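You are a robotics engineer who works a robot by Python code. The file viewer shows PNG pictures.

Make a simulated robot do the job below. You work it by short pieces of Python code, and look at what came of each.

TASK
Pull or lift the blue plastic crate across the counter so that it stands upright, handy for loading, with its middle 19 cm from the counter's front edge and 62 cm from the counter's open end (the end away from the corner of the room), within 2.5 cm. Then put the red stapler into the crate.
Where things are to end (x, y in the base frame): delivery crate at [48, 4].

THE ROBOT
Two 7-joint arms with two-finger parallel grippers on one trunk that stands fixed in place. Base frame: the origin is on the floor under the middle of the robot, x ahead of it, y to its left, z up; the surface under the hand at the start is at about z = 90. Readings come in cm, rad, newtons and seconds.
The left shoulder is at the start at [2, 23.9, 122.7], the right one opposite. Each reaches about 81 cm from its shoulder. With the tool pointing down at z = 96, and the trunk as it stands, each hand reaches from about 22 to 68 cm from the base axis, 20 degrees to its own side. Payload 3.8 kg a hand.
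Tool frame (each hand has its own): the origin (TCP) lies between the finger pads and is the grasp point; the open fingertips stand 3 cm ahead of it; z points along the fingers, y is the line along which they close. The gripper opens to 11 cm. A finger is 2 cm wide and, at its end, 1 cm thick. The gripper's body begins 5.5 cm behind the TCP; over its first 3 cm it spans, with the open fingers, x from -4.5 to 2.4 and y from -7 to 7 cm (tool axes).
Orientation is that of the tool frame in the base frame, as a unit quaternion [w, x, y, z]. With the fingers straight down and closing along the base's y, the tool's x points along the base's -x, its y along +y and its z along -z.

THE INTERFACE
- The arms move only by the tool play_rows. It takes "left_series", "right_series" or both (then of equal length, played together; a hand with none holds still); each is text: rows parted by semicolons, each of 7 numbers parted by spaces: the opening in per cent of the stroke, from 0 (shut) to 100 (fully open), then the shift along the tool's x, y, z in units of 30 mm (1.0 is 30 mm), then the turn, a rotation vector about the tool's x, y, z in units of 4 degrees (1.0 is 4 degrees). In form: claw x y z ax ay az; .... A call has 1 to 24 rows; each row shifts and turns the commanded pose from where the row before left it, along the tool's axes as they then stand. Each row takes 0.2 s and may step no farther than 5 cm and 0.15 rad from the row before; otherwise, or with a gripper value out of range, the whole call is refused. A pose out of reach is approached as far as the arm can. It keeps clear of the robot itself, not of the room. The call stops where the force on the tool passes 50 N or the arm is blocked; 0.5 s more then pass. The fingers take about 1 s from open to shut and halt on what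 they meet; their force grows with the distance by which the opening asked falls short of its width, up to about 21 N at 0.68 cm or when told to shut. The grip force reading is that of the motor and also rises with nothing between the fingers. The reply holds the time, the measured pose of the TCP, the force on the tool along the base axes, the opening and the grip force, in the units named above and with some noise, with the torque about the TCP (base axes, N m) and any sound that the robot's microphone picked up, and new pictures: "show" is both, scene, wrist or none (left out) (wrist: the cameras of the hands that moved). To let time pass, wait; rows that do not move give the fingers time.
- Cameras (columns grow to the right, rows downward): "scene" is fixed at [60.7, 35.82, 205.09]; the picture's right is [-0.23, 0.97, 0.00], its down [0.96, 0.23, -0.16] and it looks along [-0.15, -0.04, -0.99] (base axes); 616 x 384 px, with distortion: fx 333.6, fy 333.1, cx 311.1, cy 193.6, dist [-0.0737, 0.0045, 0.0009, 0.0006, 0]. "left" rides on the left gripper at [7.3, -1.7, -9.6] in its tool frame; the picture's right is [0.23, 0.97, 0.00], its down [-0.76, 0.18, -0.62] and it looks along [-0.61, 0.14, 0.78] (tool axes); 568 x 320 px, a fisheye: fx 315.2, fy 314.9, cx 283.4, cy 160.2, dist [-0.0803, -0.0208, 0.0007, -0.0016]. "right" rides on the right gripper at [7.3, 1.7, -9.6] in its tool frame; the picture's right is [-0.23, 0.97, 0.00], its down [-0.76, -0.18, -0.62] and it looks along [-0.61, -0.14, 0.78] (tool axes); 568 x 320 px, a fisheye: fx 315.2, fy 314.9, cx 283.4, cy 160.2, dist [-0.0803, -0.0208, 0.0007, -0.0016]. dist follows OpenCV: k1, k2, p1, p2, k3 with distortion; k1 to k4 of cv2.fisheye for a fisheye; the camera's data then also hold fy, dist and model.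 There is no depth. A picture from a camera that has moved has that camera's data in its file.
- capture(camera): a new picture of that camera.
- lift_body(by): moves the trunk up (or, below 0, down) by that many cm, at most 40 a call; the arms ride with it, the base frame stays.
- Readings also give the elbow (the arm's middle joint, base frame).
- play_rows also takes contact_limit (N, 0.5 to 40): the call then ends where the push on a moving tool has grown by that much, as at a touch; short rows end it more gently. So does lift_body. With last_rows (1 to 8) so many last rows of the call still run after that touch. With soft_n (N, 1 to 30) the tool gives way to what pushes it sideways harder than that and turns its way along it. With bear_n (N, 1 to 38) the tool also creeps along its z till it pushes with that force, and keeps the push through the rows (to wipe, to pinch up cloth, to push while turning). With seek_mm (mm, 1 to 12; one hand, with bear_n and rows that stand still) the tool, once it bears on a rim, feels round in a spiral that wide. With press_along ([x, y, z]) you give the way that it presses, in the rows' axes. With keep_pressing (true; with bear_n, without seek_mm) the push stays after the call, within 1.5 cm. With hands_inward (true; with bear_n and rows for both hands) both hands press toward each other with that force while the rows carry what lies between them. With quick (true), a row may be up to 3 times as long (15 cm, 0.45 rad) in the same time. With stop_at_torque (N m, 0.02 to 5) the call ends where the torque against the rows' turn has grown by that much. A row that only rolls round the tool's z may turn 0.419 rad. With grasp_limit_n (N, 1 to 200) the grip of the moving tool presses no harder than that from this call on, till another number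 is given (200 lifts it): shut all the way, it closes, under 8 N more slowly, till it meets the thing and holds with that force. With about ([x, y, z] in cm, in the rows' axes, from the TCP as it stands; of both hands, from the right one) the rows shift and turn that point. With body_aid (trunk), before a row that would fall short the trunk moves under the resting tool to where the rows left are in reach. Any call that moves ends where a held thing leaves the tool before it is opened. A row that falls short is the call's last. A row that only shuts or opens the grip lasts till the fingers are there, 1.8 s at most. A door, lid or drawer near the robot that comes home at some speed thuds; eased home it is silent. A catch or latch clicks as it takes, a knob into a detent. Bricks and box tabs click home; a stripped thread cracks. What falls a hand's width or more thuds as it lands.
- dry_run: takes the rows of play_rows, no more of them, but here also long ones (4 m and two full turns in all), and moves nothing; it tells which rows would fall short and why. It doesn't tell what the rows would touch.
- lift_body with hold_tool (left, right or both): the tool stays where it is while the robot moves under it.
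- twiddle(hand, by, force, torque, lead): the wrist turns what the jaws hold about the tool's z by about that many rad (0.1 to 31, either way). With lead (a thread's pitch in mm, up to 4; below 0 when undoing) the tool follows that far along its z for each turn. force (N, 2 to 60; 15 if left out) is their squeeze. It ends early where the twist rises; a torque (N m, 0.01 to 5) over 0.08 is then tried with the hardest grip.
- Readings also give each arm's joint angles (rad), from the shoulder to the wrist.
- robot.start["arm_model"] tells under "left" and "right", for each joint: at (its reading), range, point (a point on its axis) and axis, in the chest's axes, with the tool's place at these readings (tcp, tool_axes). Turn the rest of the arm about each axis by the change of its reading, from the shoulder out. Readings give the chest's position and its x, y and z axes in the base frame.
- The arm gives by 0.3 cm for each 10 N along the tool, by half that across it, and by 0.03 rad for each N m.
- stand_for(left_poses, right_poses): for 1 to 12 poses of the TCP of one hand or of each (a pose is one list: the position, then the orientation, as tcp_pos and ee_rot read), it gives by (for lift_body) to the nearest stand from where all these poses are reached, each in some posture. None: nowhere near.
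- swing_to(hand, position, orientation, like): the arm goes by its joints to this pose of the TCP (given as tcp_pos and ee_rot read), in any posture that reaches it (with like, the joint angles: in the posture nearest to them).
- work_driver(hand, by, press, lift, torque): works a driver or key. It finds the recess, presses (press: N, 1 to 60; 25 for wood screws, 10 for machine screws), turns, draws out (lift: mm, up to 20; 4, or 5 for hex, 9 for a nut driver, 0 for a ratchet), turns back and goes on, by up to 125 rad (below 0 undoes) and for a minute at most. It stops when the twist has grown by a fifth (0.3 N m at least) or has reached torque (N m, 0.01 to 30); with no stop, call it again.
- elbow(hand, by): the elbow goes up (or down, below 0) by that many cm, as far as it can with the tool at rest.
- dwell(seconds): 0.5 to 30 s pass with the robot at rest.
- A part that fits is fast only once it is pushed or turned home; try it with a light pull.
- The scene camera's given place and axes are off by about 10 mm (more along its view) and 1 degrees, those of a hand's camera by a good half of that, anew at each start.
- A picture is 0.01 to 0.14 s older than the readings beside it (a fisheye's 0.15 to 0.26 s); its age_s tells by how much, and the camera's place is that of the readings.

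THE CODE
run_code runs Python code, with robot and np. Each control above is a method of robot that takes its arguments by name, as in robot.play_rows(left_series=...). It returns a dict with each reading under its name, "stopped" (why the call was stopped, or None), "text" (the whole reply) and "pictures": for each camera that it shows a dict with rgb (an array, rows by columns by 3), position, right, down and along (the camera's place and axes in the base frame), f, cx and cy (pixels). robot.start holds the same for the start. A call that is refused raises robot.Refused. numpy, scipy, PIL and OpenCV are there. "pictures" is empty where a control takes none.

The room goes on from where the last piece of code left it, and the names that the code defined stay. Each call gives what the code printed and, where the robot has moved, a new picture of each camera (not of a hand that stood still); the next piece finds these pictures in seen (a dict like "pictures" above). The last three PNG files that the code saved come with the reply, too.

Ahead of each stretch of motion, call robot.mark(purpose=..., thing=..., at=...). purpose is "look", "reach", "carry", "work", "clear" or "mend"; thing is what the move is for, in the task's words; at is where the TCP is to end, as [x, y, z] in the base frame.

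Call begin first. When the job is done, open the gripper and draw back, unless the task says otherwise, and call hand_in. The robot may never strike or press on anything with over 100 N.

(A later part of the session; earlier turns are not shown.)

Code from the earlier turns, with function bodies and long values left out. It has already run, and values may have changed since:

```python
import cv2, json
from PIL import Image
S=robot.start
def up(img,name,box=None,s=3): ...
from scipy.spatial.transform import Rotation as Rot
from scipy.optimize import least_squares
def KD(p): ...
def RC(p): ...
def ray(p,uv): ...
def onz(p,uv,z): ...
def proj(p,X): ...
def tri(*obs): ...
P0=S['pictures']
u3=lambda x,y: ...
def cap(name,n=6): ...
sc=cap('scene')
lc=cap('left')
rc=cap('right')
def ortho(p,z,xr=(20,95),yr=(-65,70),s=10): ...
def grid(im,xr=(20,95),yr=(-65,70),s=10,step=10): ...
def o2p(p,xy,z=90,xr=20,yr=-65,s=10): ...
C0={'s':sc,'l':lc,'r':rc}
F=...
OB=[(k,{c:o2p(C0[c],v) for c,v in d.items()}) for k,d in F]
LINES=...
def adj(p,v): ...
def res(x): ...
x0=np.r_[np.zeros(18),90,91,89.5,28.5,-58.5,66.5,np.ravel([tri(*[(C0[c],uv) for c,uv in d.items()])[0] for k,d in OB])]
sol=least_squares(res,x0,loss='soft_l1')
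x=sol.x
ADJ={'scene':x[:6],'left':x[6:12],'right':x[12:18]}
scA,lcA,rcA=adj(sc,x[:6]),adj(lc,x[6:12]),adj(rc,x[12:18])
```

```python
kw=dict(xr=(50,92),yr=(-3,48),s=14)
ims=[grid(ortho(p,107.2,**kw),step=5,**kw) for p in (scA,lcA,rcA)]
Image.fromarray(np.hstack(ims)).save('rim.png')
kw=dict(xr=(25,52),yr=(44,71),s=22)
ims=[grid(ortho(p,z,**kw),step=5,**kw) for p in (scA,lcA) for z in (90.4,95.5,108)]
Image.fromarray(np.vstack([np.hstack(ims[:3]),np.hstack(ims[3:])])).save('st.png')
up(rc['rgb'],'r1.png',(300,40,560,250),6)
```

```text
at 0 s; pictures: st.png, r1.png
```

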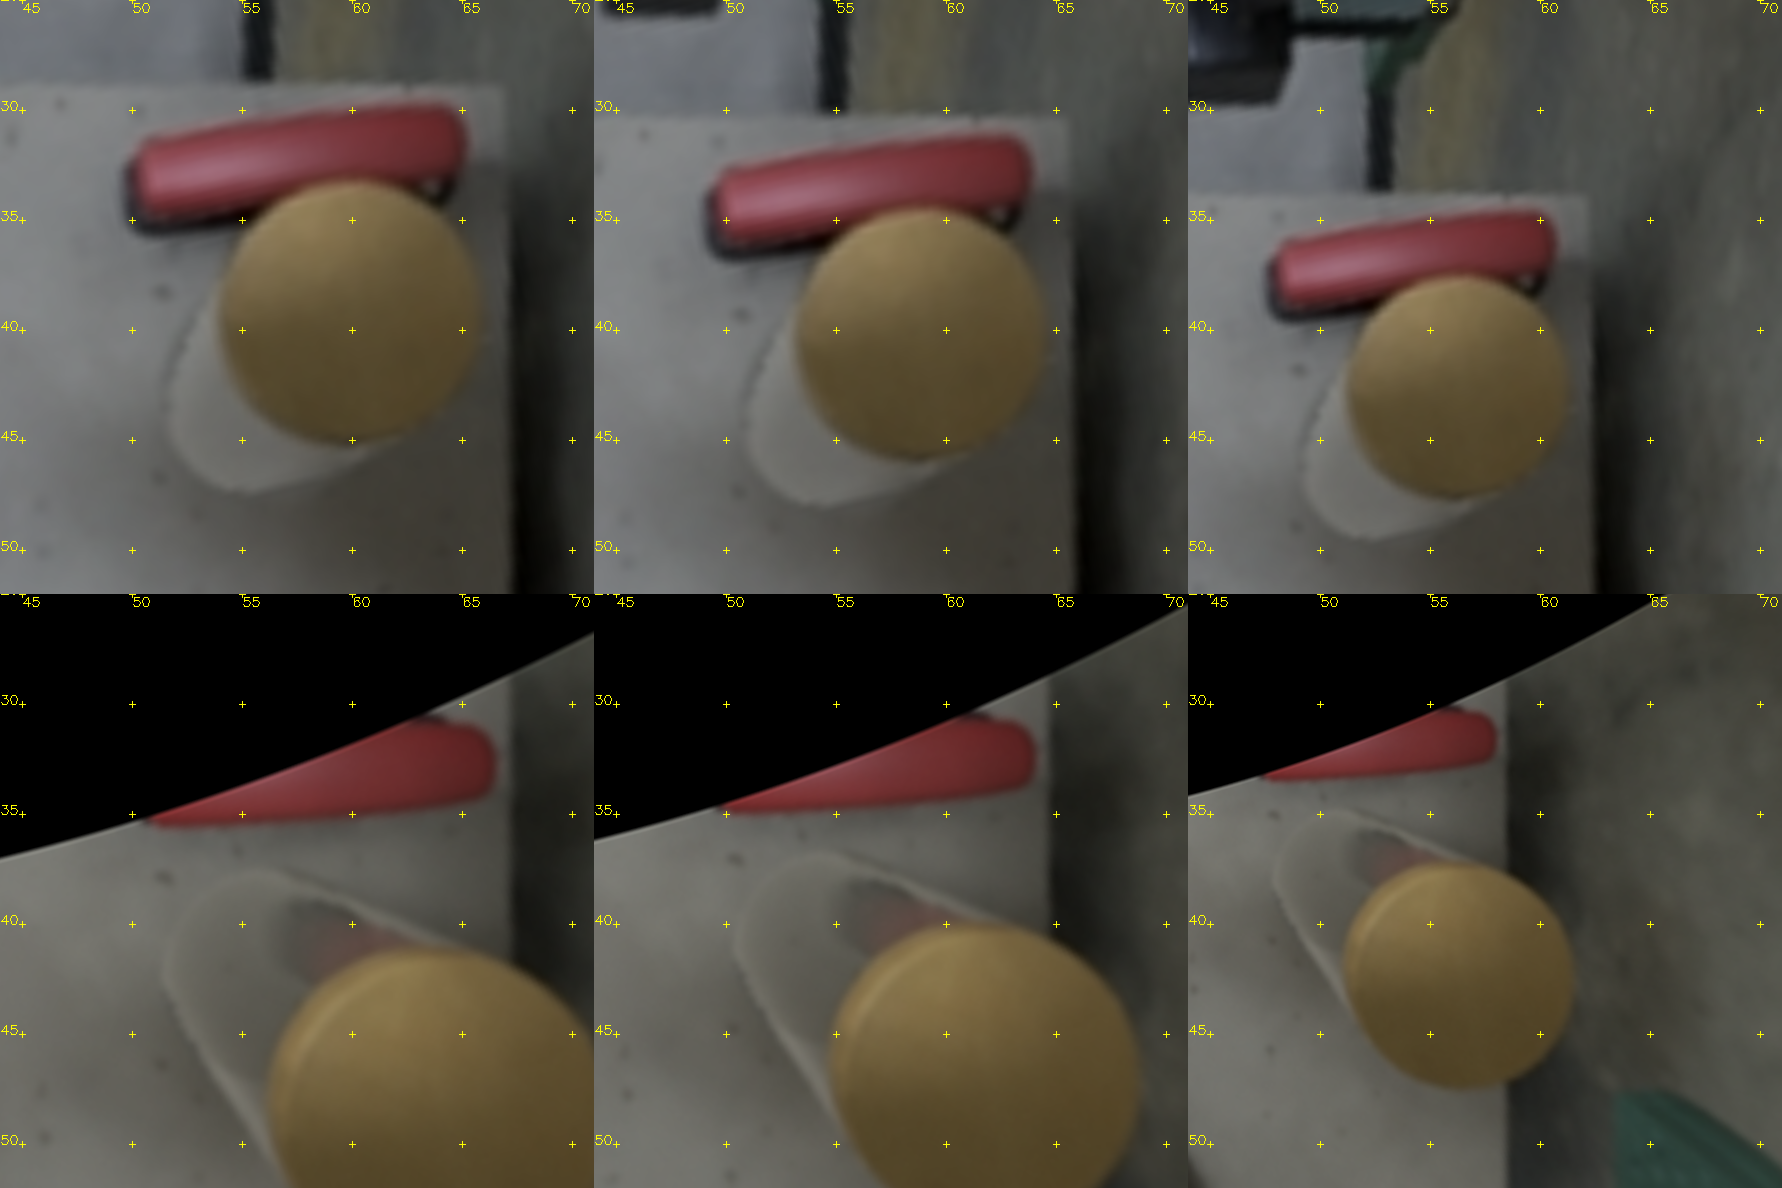

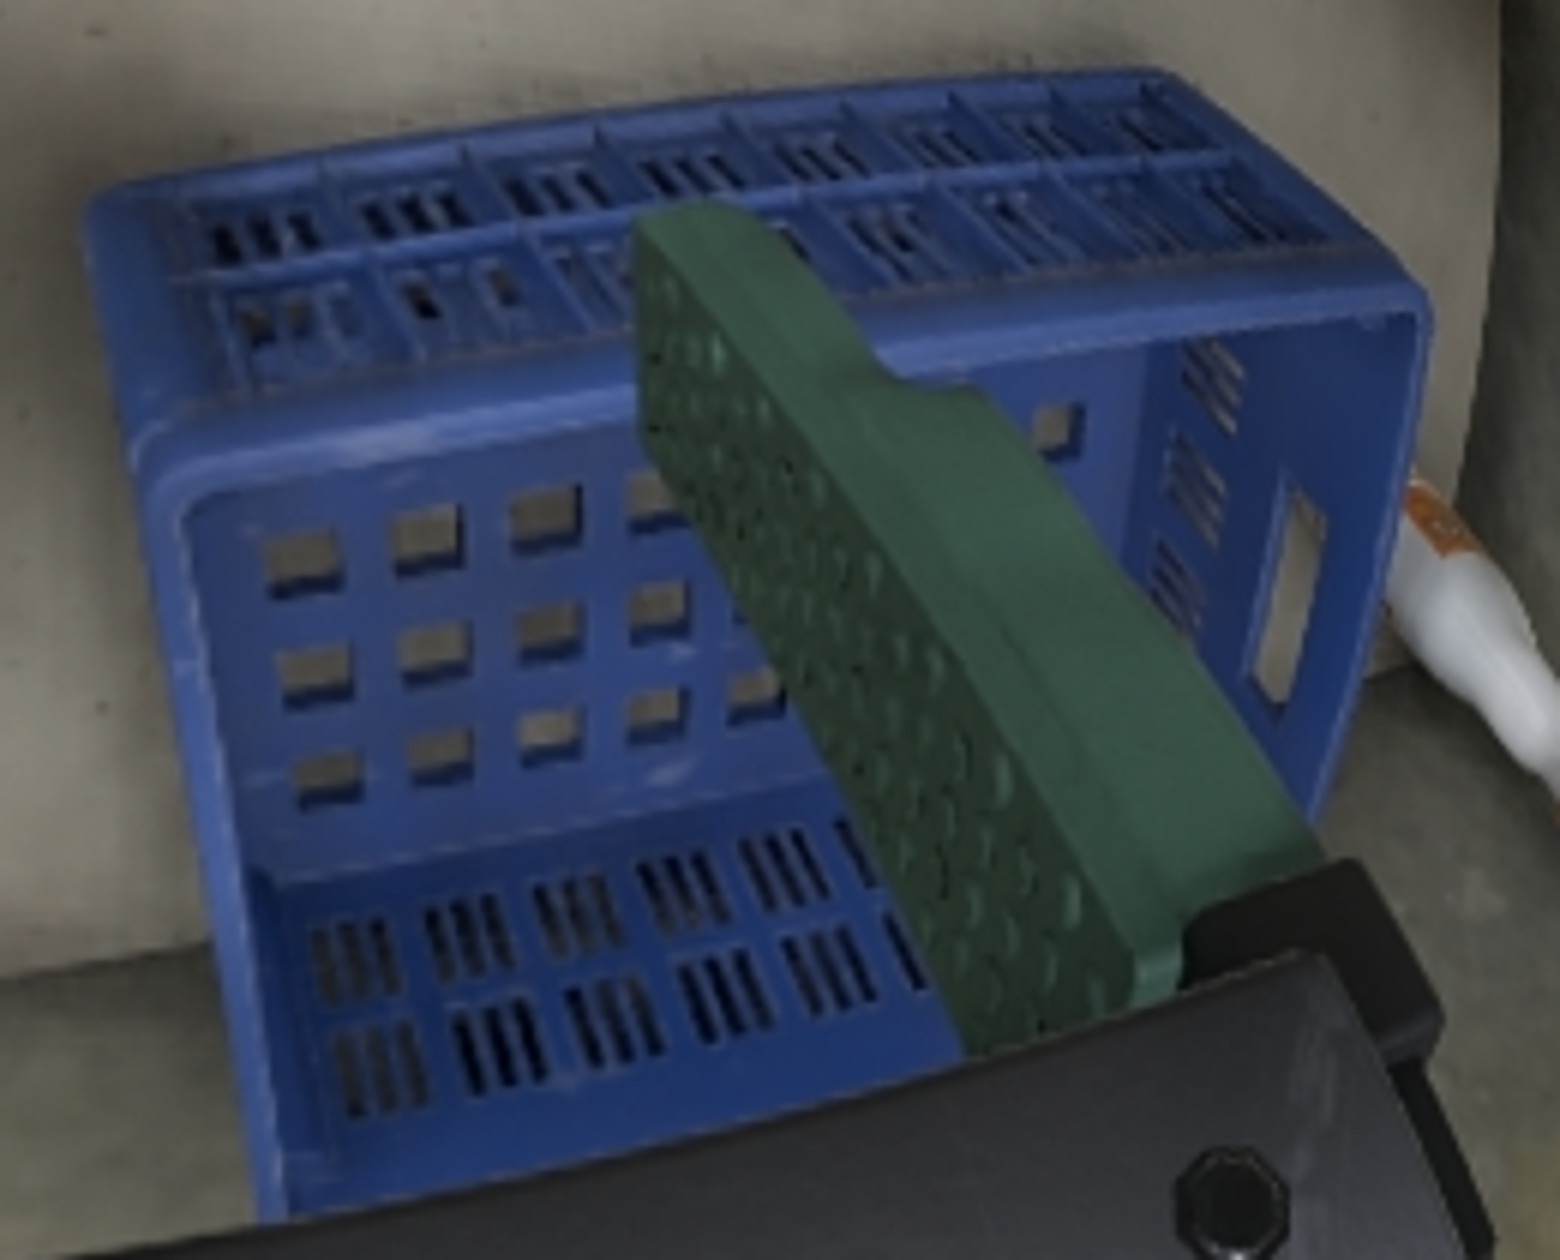

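View /workdir/runs/start0/rim.png

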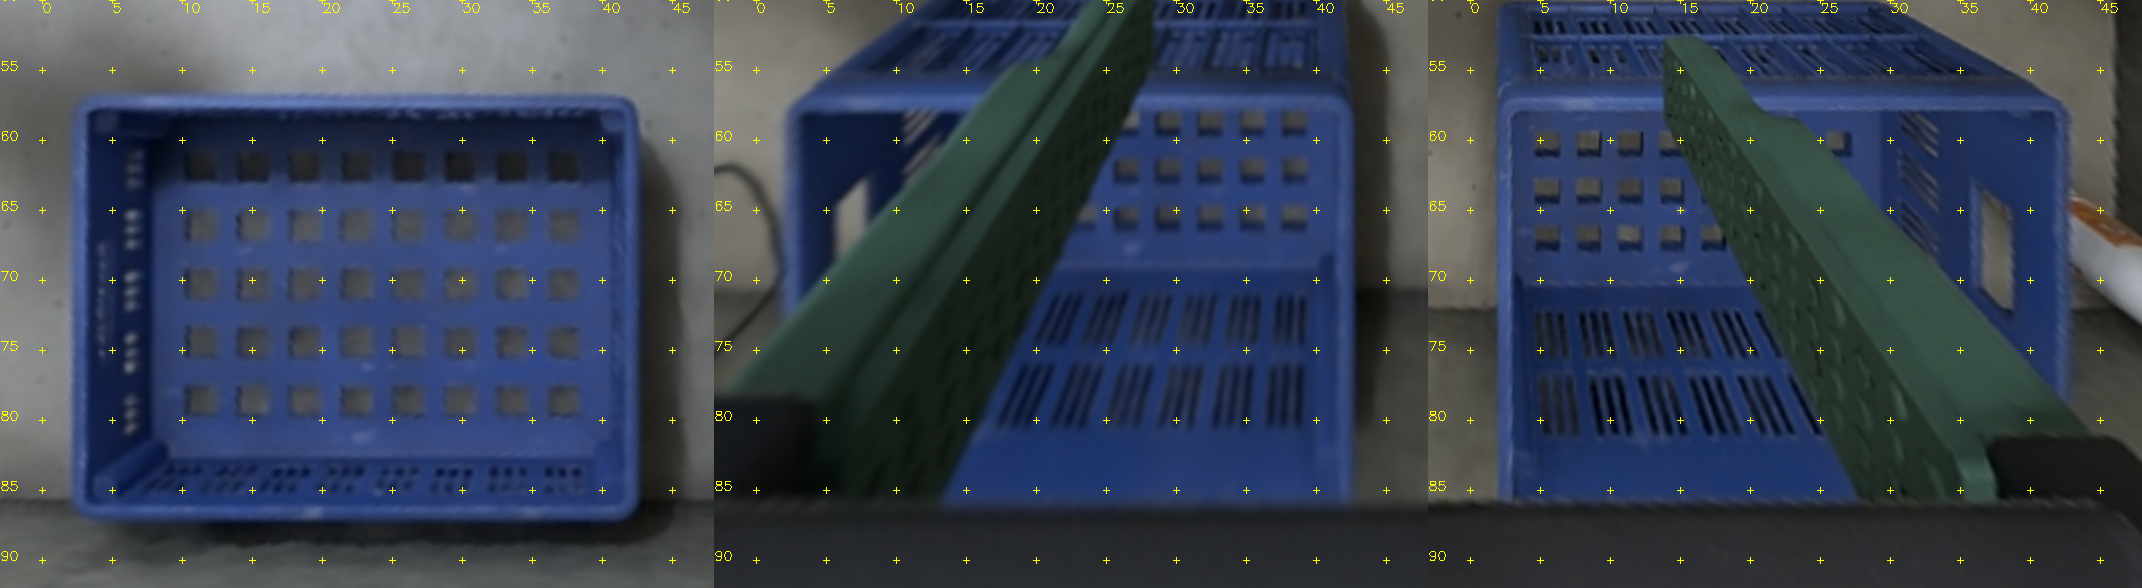

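```python
kw=dict(xr=(24,48),yr=(30,54),s=32)
a=grid(ortho(scA,134.45+7,**kw),step=2,**kw)
kw=dict(xr=(30,54),yr=(-11,13),s=32)
b=grid(ortho(scA,132.93+7,**kw),step=2,**kw)
g=lambda im:(255*(im/255.)**.65).astype(np.uint8)
Image.fromarray(g(np.hstack([b,a]))).save('g.png')

def q2R(q): return Rot.from_quat([q[1],q[2],q[3],q[0]])
def R2q(R):
    q=R.as_quat();return [float(q[3]),float(q[0]),float(q[1]),float(q[2])]
def frame(z,y):
    z=np.array(z,float);z/=np.linalg.norm(z);y=np.array(y,float);y-=z*(y@z);y/=np.linalg.norm(y)
    return Rot.from_matrix(np.array([np.cross(y,z),y,z]).T)
CMD={h:(np.array(S[h+'_tcp_pos'],float),q2R(S[h+'_ee_rot']),100.) for h in('left','right')}
def rows(start,poses):
    p,R,_=start;out=[]
    for p2,R2,o in poses:
        d=R.inv().apply(np.array(p2)-p)/3;w=np.degrees((R.inv()*R2).as_rotvec())/4
        out.append('%.1f '%o+' '.join('%.4f'%v for v in np.r_[d,w]));p,R=np.array(p2,float),R2
    return '; '.join(out)
def ease(n,a=.25):
    t=(np.arange(n)+.5)/n;v=np.minimum(1,np.minimum(t,1-t)/a);return np.cumsum(v)/v.sum()
def path(start,p,R=None,o=None,n=10,via=(),rot=(0,1),a=.25):
    p0,R0,o0=start;R=R0 if R is None else R;o=o0 if o is None else o
    ctrl=np.array([p0,*via,p],float);w=(R0.inv()*R).as_rotvec();out=[]
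    for s in ease(n,a):
        c=ctrl.copy()
        while len(c)>1:c=c[:-1]*(1-s)+c[1:]*s
        f=np.clip((s-rot[0])/(rot[1]-rot[0]),0,1)
        out.append((c[0],R0*Rot.from_rotvec(w*f),o0+(o-o0)*f))
    return out
for sg in (1,-1):
  for t in (20,25,30):
    tt=np.radians(t);Rg=frame([0,np.sin(tt),-np.cos(tt)],[sg,0,0])
    G=np.array([57.4,10,106.3])
    ps=[(G+[0,-1,8],Rg,50),(G,Rg,50),(G+[-12,-9.2,0],Rg,50),(G+[-24.1,-18.4,0],Rg,50),(G+[-24.1,-20,8],Rg,50)]
    print(sg,t,robot.dry_run(right_series=rows(CMD['right'],ps))['text'])
```

```text
1 20 every row is in reach
1 25 every row is in reach
1 30 every row is in reach
-1 20 every row is in reach
-1 25 every row is in reach
-1 30 every row is in reach
at 0 s; pictures: scene, g.png
```

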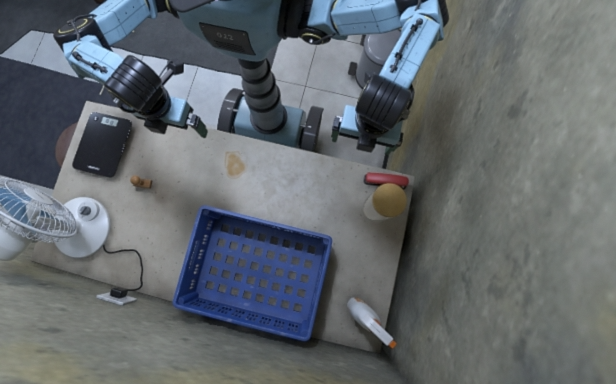

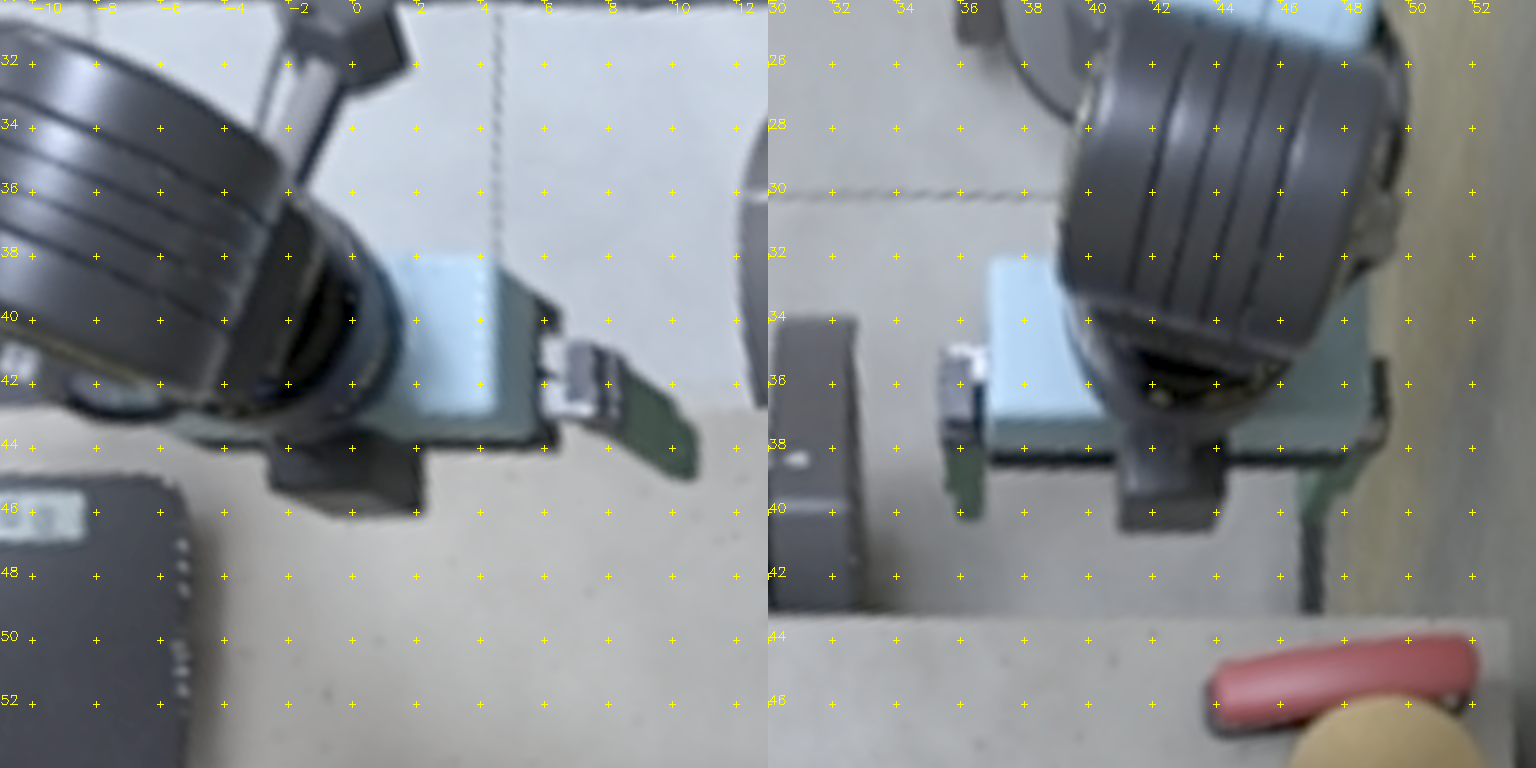

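```python
def brief(r,h):
    print({k:r[k] for k in r if k.startswith(h) or k in('t','stopped','chest position')})
    for l in r['text'].split('\n'):
        if not l.startswith(('left_','right_','t:','chest','trunk')): print('  >',l)
def play(h,ps,**kw):
    r=robot.play_rows(**{h+'_series':rows(CMD[h],ps)},**kw)
    CMD[h]=(np.array(ps[-1][0],float),ps[-1][1],ps[-1][2])
    if r['stopped']: CMD[h]=(np.array(r[h+'_tcp_pos'],float),q2R(r[h+'_ee_rot']),ps[-1][2])
    brief(r,h);return r
def steps(start,ps):
    a=[start]+list(ps)
    return max(np.linalg.norm(a[i+1][0]-a[i][0]) for i in range(len(ps))),max((a[i][1].inv()*a[i+1][1]).magnitude() for i in range(len(ps)))
tt=np.radians(27);zg=np.array([0,np.sin(tt),-np.cos(tt)]);Rg=frame(zg,[-1,0,0])
G=np.array([57.4,9.8,106.0])
ps=path(CMD['right'],G,Rg,50,n=22,via=[G-zg*22+[-1,0,0],G-zg*11],rot=(0,.78),a=.2)
print(steps(CMD['right'],ps));print(np.array([p[0]+p[1].apply([0,0,3]) for p in ps[-9:]]))
d=robot.dry_run(right_series=rows(CMD['right'],ps))['text'];print(d)
if 'every row' in d:
    robot.mark(purpose='reach',thing='blue plastic crate',at=G.tolist())
    r=play('right',ps)
```

```text
(np.float64(2.2987924839316425), 0.1180127536928535)
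[[ 56.77   6.27 112.87]
 [ 57.     7.12 111.28]
 [ 57.14   7.98 109.67]
 [ 57.27   8.79 108.02]
 [ 57.35   9.62 106.36]
 [ 57.39  10.29 105.03]
 [ 57.4   10.78 104.08]
 [ 57.4   11.07 103.52]
 [ 57.4   11.16 103.33]]
every row is in reach
{'stopped': None, 't': 4.9, 'right_tcp_pos': [57.25, 9.59, 105.9], 'right_ee_rot': [0.164, -0.686, 0.689, 0.166], 'right_contact_force': [-0.3, -0.3, -0.3], 'right_ft_torque': [0.04, 0.03, 0.02], 'right_grip_width': 5.49, 'right_gripper_force': 0.0, 'right_joint angles': [1.515, -0.124, -1.393, 0.634, 1.74, -1.316, -0.85], 'right_elbow': [33.38, -17.14, 121.31], "right joints allow a turn about the tool's z of": [3.84, -2.094], 'chest position': [-0.03, -0.14, 122.75]}
  > right joints allow a turn about the tool's z of: [3.84, -2.094]
at 5 s; pictures: scene, right
```

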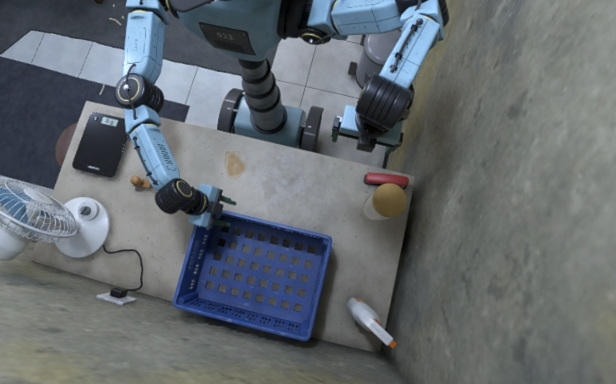

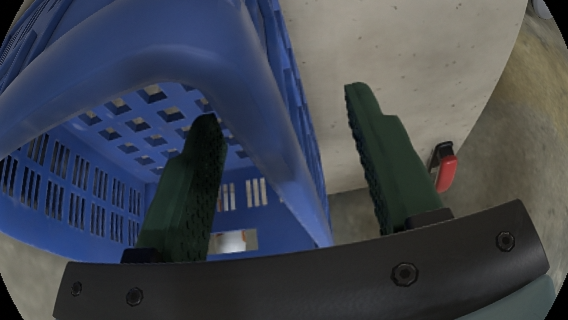

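```python
rc1=adj(cap('right'),ADJ['right']);sc1=adj(cap('scene'),ADJ['scene'])
up(sc1['rgb'],'s1.png',(140,160,260,250),10)
robot.mark(purpose='reach',thing='blue plastic crate',at=G.tolist())
r=play('right',[(G,Rg,0)])
```

```text
{'stopped': None, 't': 5.8, 'right_tcp_pos': [57.44, 9.84, 105.97], 'right_ee_rot': [0.172, -0.687, 0.688, 0.158], 'right_contact_force': [-2.2, -1.2, 0.5], 'right_mean force': [-0.73, -0.79, -0.22], 'right_ft_torque': [0.08, -0.77, -0.09], 'right_grip_width': 1.08, 'right_gripper_force': 20.8, 'right_joint angles': [1.513, -0.112, -1.398, 0.668, 1.726, -1.297, -0.834], 'right_elbow': [33.72, -17.12, 121.41], "right joints allow a turn about the tool's z of": [3.84, -2.094], 'chest position': [-0.06, -0.15, 122.75]}
  > right joints allow a turn about the tool's z of: [3.84, -2.094]
at 6 s; pictures: scene, right, s1.png
```

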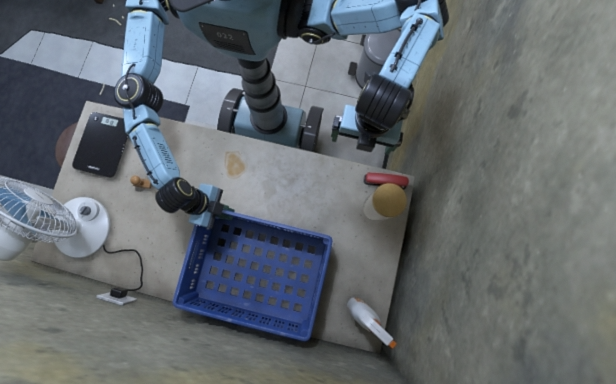

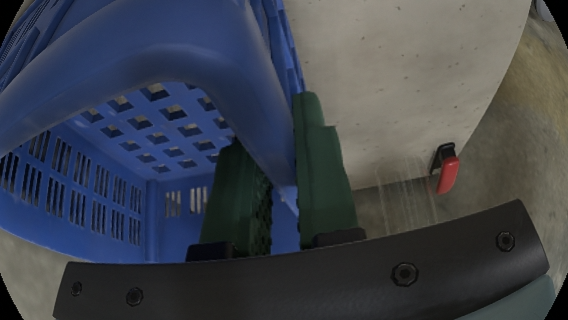

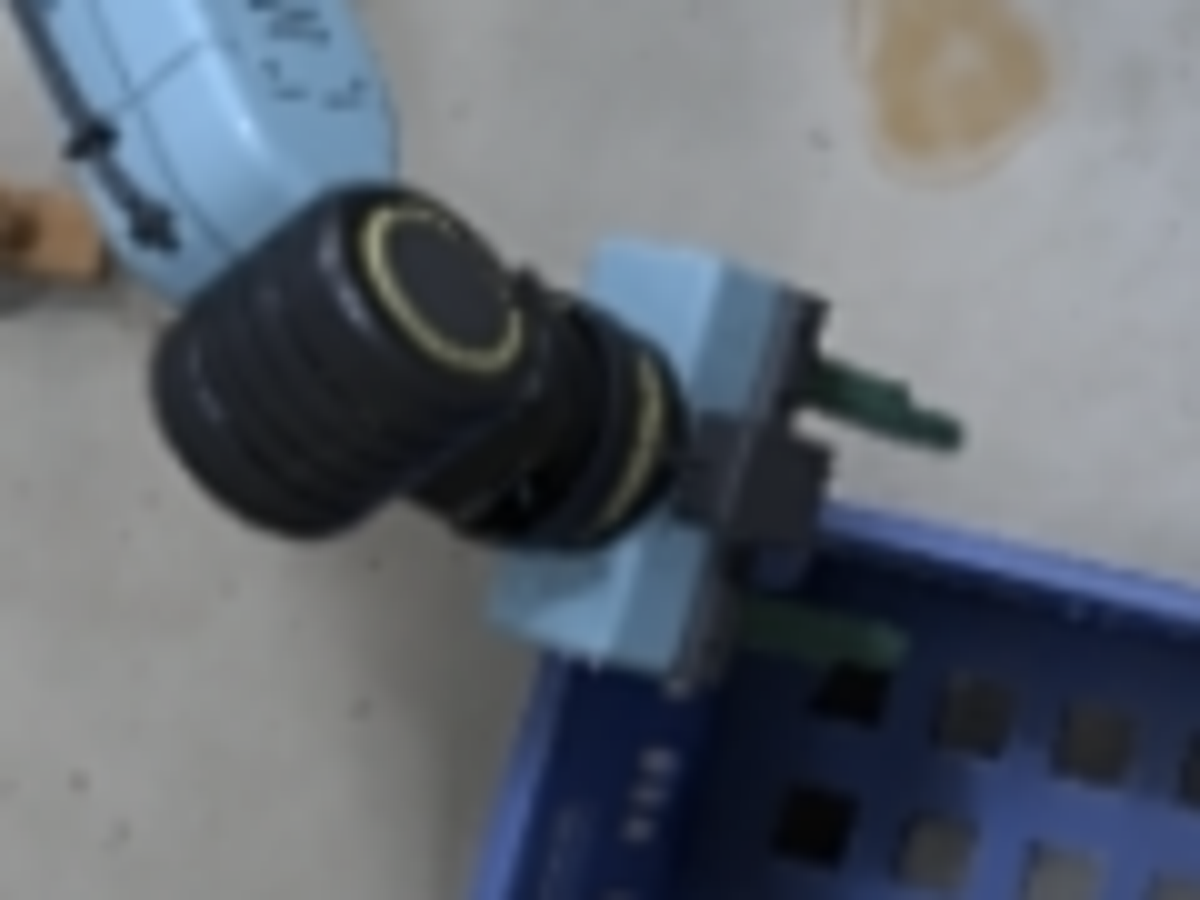

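```python
G2=G+np.array([-24.1,-18.4,0])
ps=path(CMD['right'],G2,n=20,a=.25)
print(steps(CMD['right'],ps))
d=robot.dry_run(right_series=rows(CMD['right'],ps))['text'];print(d)
if 'every row' in d:
    robot.mark(purpose='work',thing='blue plastic crate',at=G2.tolist())
    r=play('right',ps)
    sc2=adj(cap('scene'),ADJ['scene'])
    kw=dict(xr=(24,72),yr=(-26,34),s=20)
    Image.fromarray(grid(ortho(sc2,107.2,**kw),step=5,**kw)).save('c.png')
    Image.fromarray(grid(ortho(sc2,91.1,**kw),step=5,**kw)).save('c2.png')
```

```text
(np.float64(2.021407650348859), 0.0)
every row is in reach
{'stopped': None, 't': 10.2, 'right_tcp_pos': [33.22, -8.49, 105.95], 'right_ee_rot': [-0.176, 0.688, -0.686, -0.158], 'right_contact_force': [1.0, 0.3, 0.2], 'right_ft_torque': [0.32, -0.75, 0.12], 'right_grip_width': 1.02, 'right_gripper_force': 21.1, 'right_joint angles': [1.513, 0.85, -1.492, 2.274, 1.614, -1.15, -0.161], 'right_elbow': [25.61, -46.19, 121.45], "right joints allow a turn about the tool's z of": [3.142, -2.793], 'chest position': [0.13, 0.03, 122.33]}
  > right joints allow a turn about the tool's z of: [3.142, -2.793]
at 10 s; pictures: scene, right, c.png, c2.png
```

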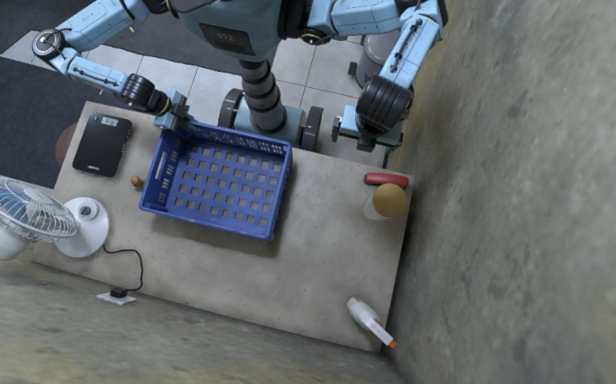

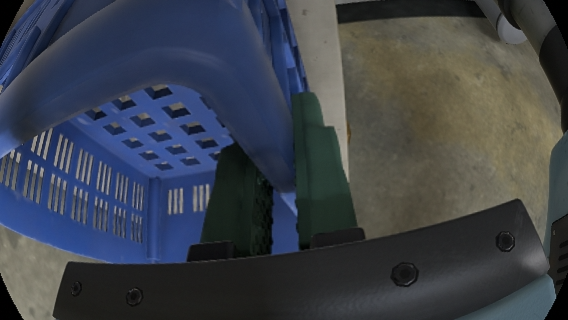

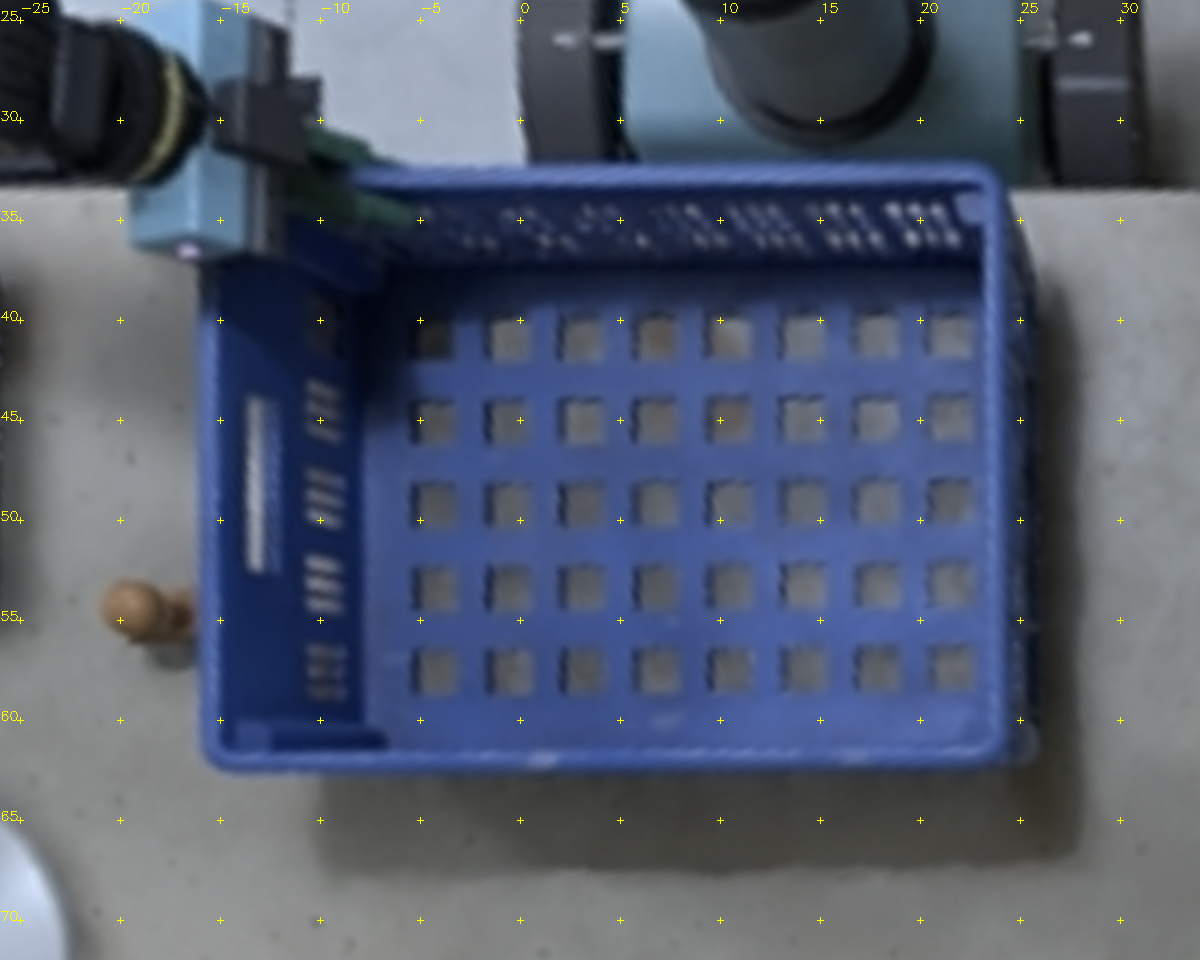

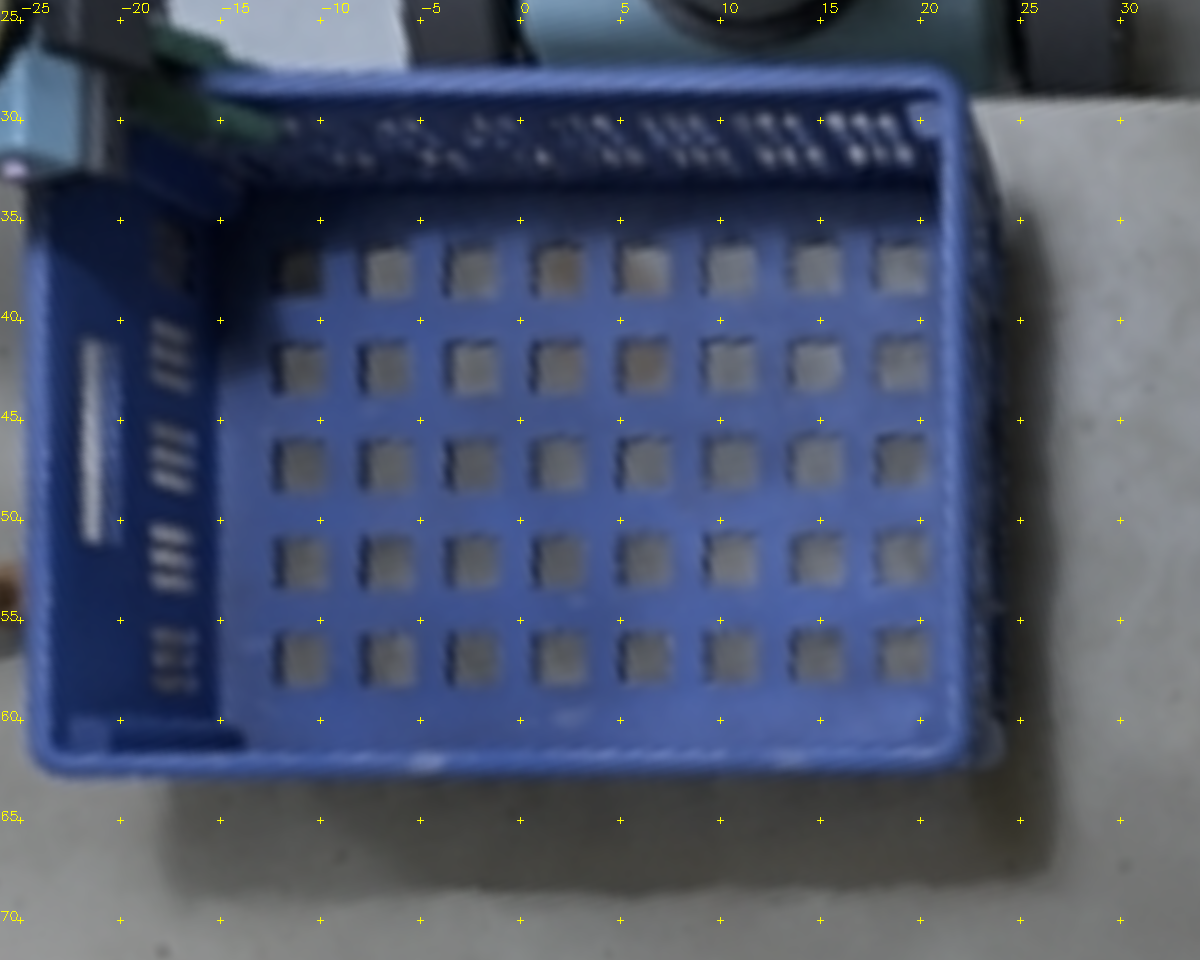

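```python
def orthoP(p,O,e1,e2,r1,r2,s):
    a=np.arange(r1[0],r1[1],1/s);b=np.arange(r2[1],r2[0],-1/s)
    A,B=np.meshgrid(a,b);W=np.array(O)+A[...,None]*np.array(e1)+B[...,None]*np.array(e2)
    uv=proj(p,W.reshape(-1,3)).reshape(len(b),len(a),2).astype(np.float32)
    return cv2.remap(p['rgb'],uv[...,0],uv[...,1],cv2.INTER_CUBIC)
def draw(p,segs,box,s,gam=.7):
    im=Image.fromarray((255*(p['rgb']/255.)**gam).astype(np.uint8)).crop(box);im=np.array(im.resize((im.width*s,im.height*s),Image.BICUBIC))
    for pts,col in segs:
        uv=(proj(p,pts)-box[:2]+.5)*s-.5
        cv2.polylines(im,[uv.round().astype(np.int32)],False,col,1,cv2.LINE_AA)
    return im
ang=np.radians(6.5);U=np.array([-np.sin(ang),np.cos(ang),0]);N=np.array([np.cos(ang),np.sin(ang),0]);Z=np.array([0,0,1.])
SC=np.array([33.1,56.8,90.4]);JC=np.array([42.5,56.3,90.4])
def rect(c,l,w,z0,z1): return np.array([c+U*a*l+N*b*w+Z*(z0 if a<0 else z1) for a,b in[(-1,-1),(-1,1),(1,1),(1,-1),(-1,-1)]])
def circ(c,r,z): return np.array([c+[r*np.cos(t),r*np.sin(t),z] for t in np.linspace(0,2*np.pi,40)])
segs=[(rect(SC,7.2,1.9,0,0),(255,255,0)),(rect(SC,7,1.8,3.5,5),(0,255,255)),(circ(JC,4.9,0),(0,255,0)),(circ(JC,5,17.6),(0,255,0))]
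Image.fromarray(np.hstack([draw(rc1,[],(410,125,480,210),11),draw(rc1,segs,(410,125,480,210),11)])).save('a.png')
Image.fromarray(draw(sc2,segs,(350,160,425,230),14)).save('b.png')
Image.fromarray(draw(lcA,segs,(310,0,440,125),8)).save('c.png')
```

```text
at 10 s; pictures: a.png, b.png, c.png
```

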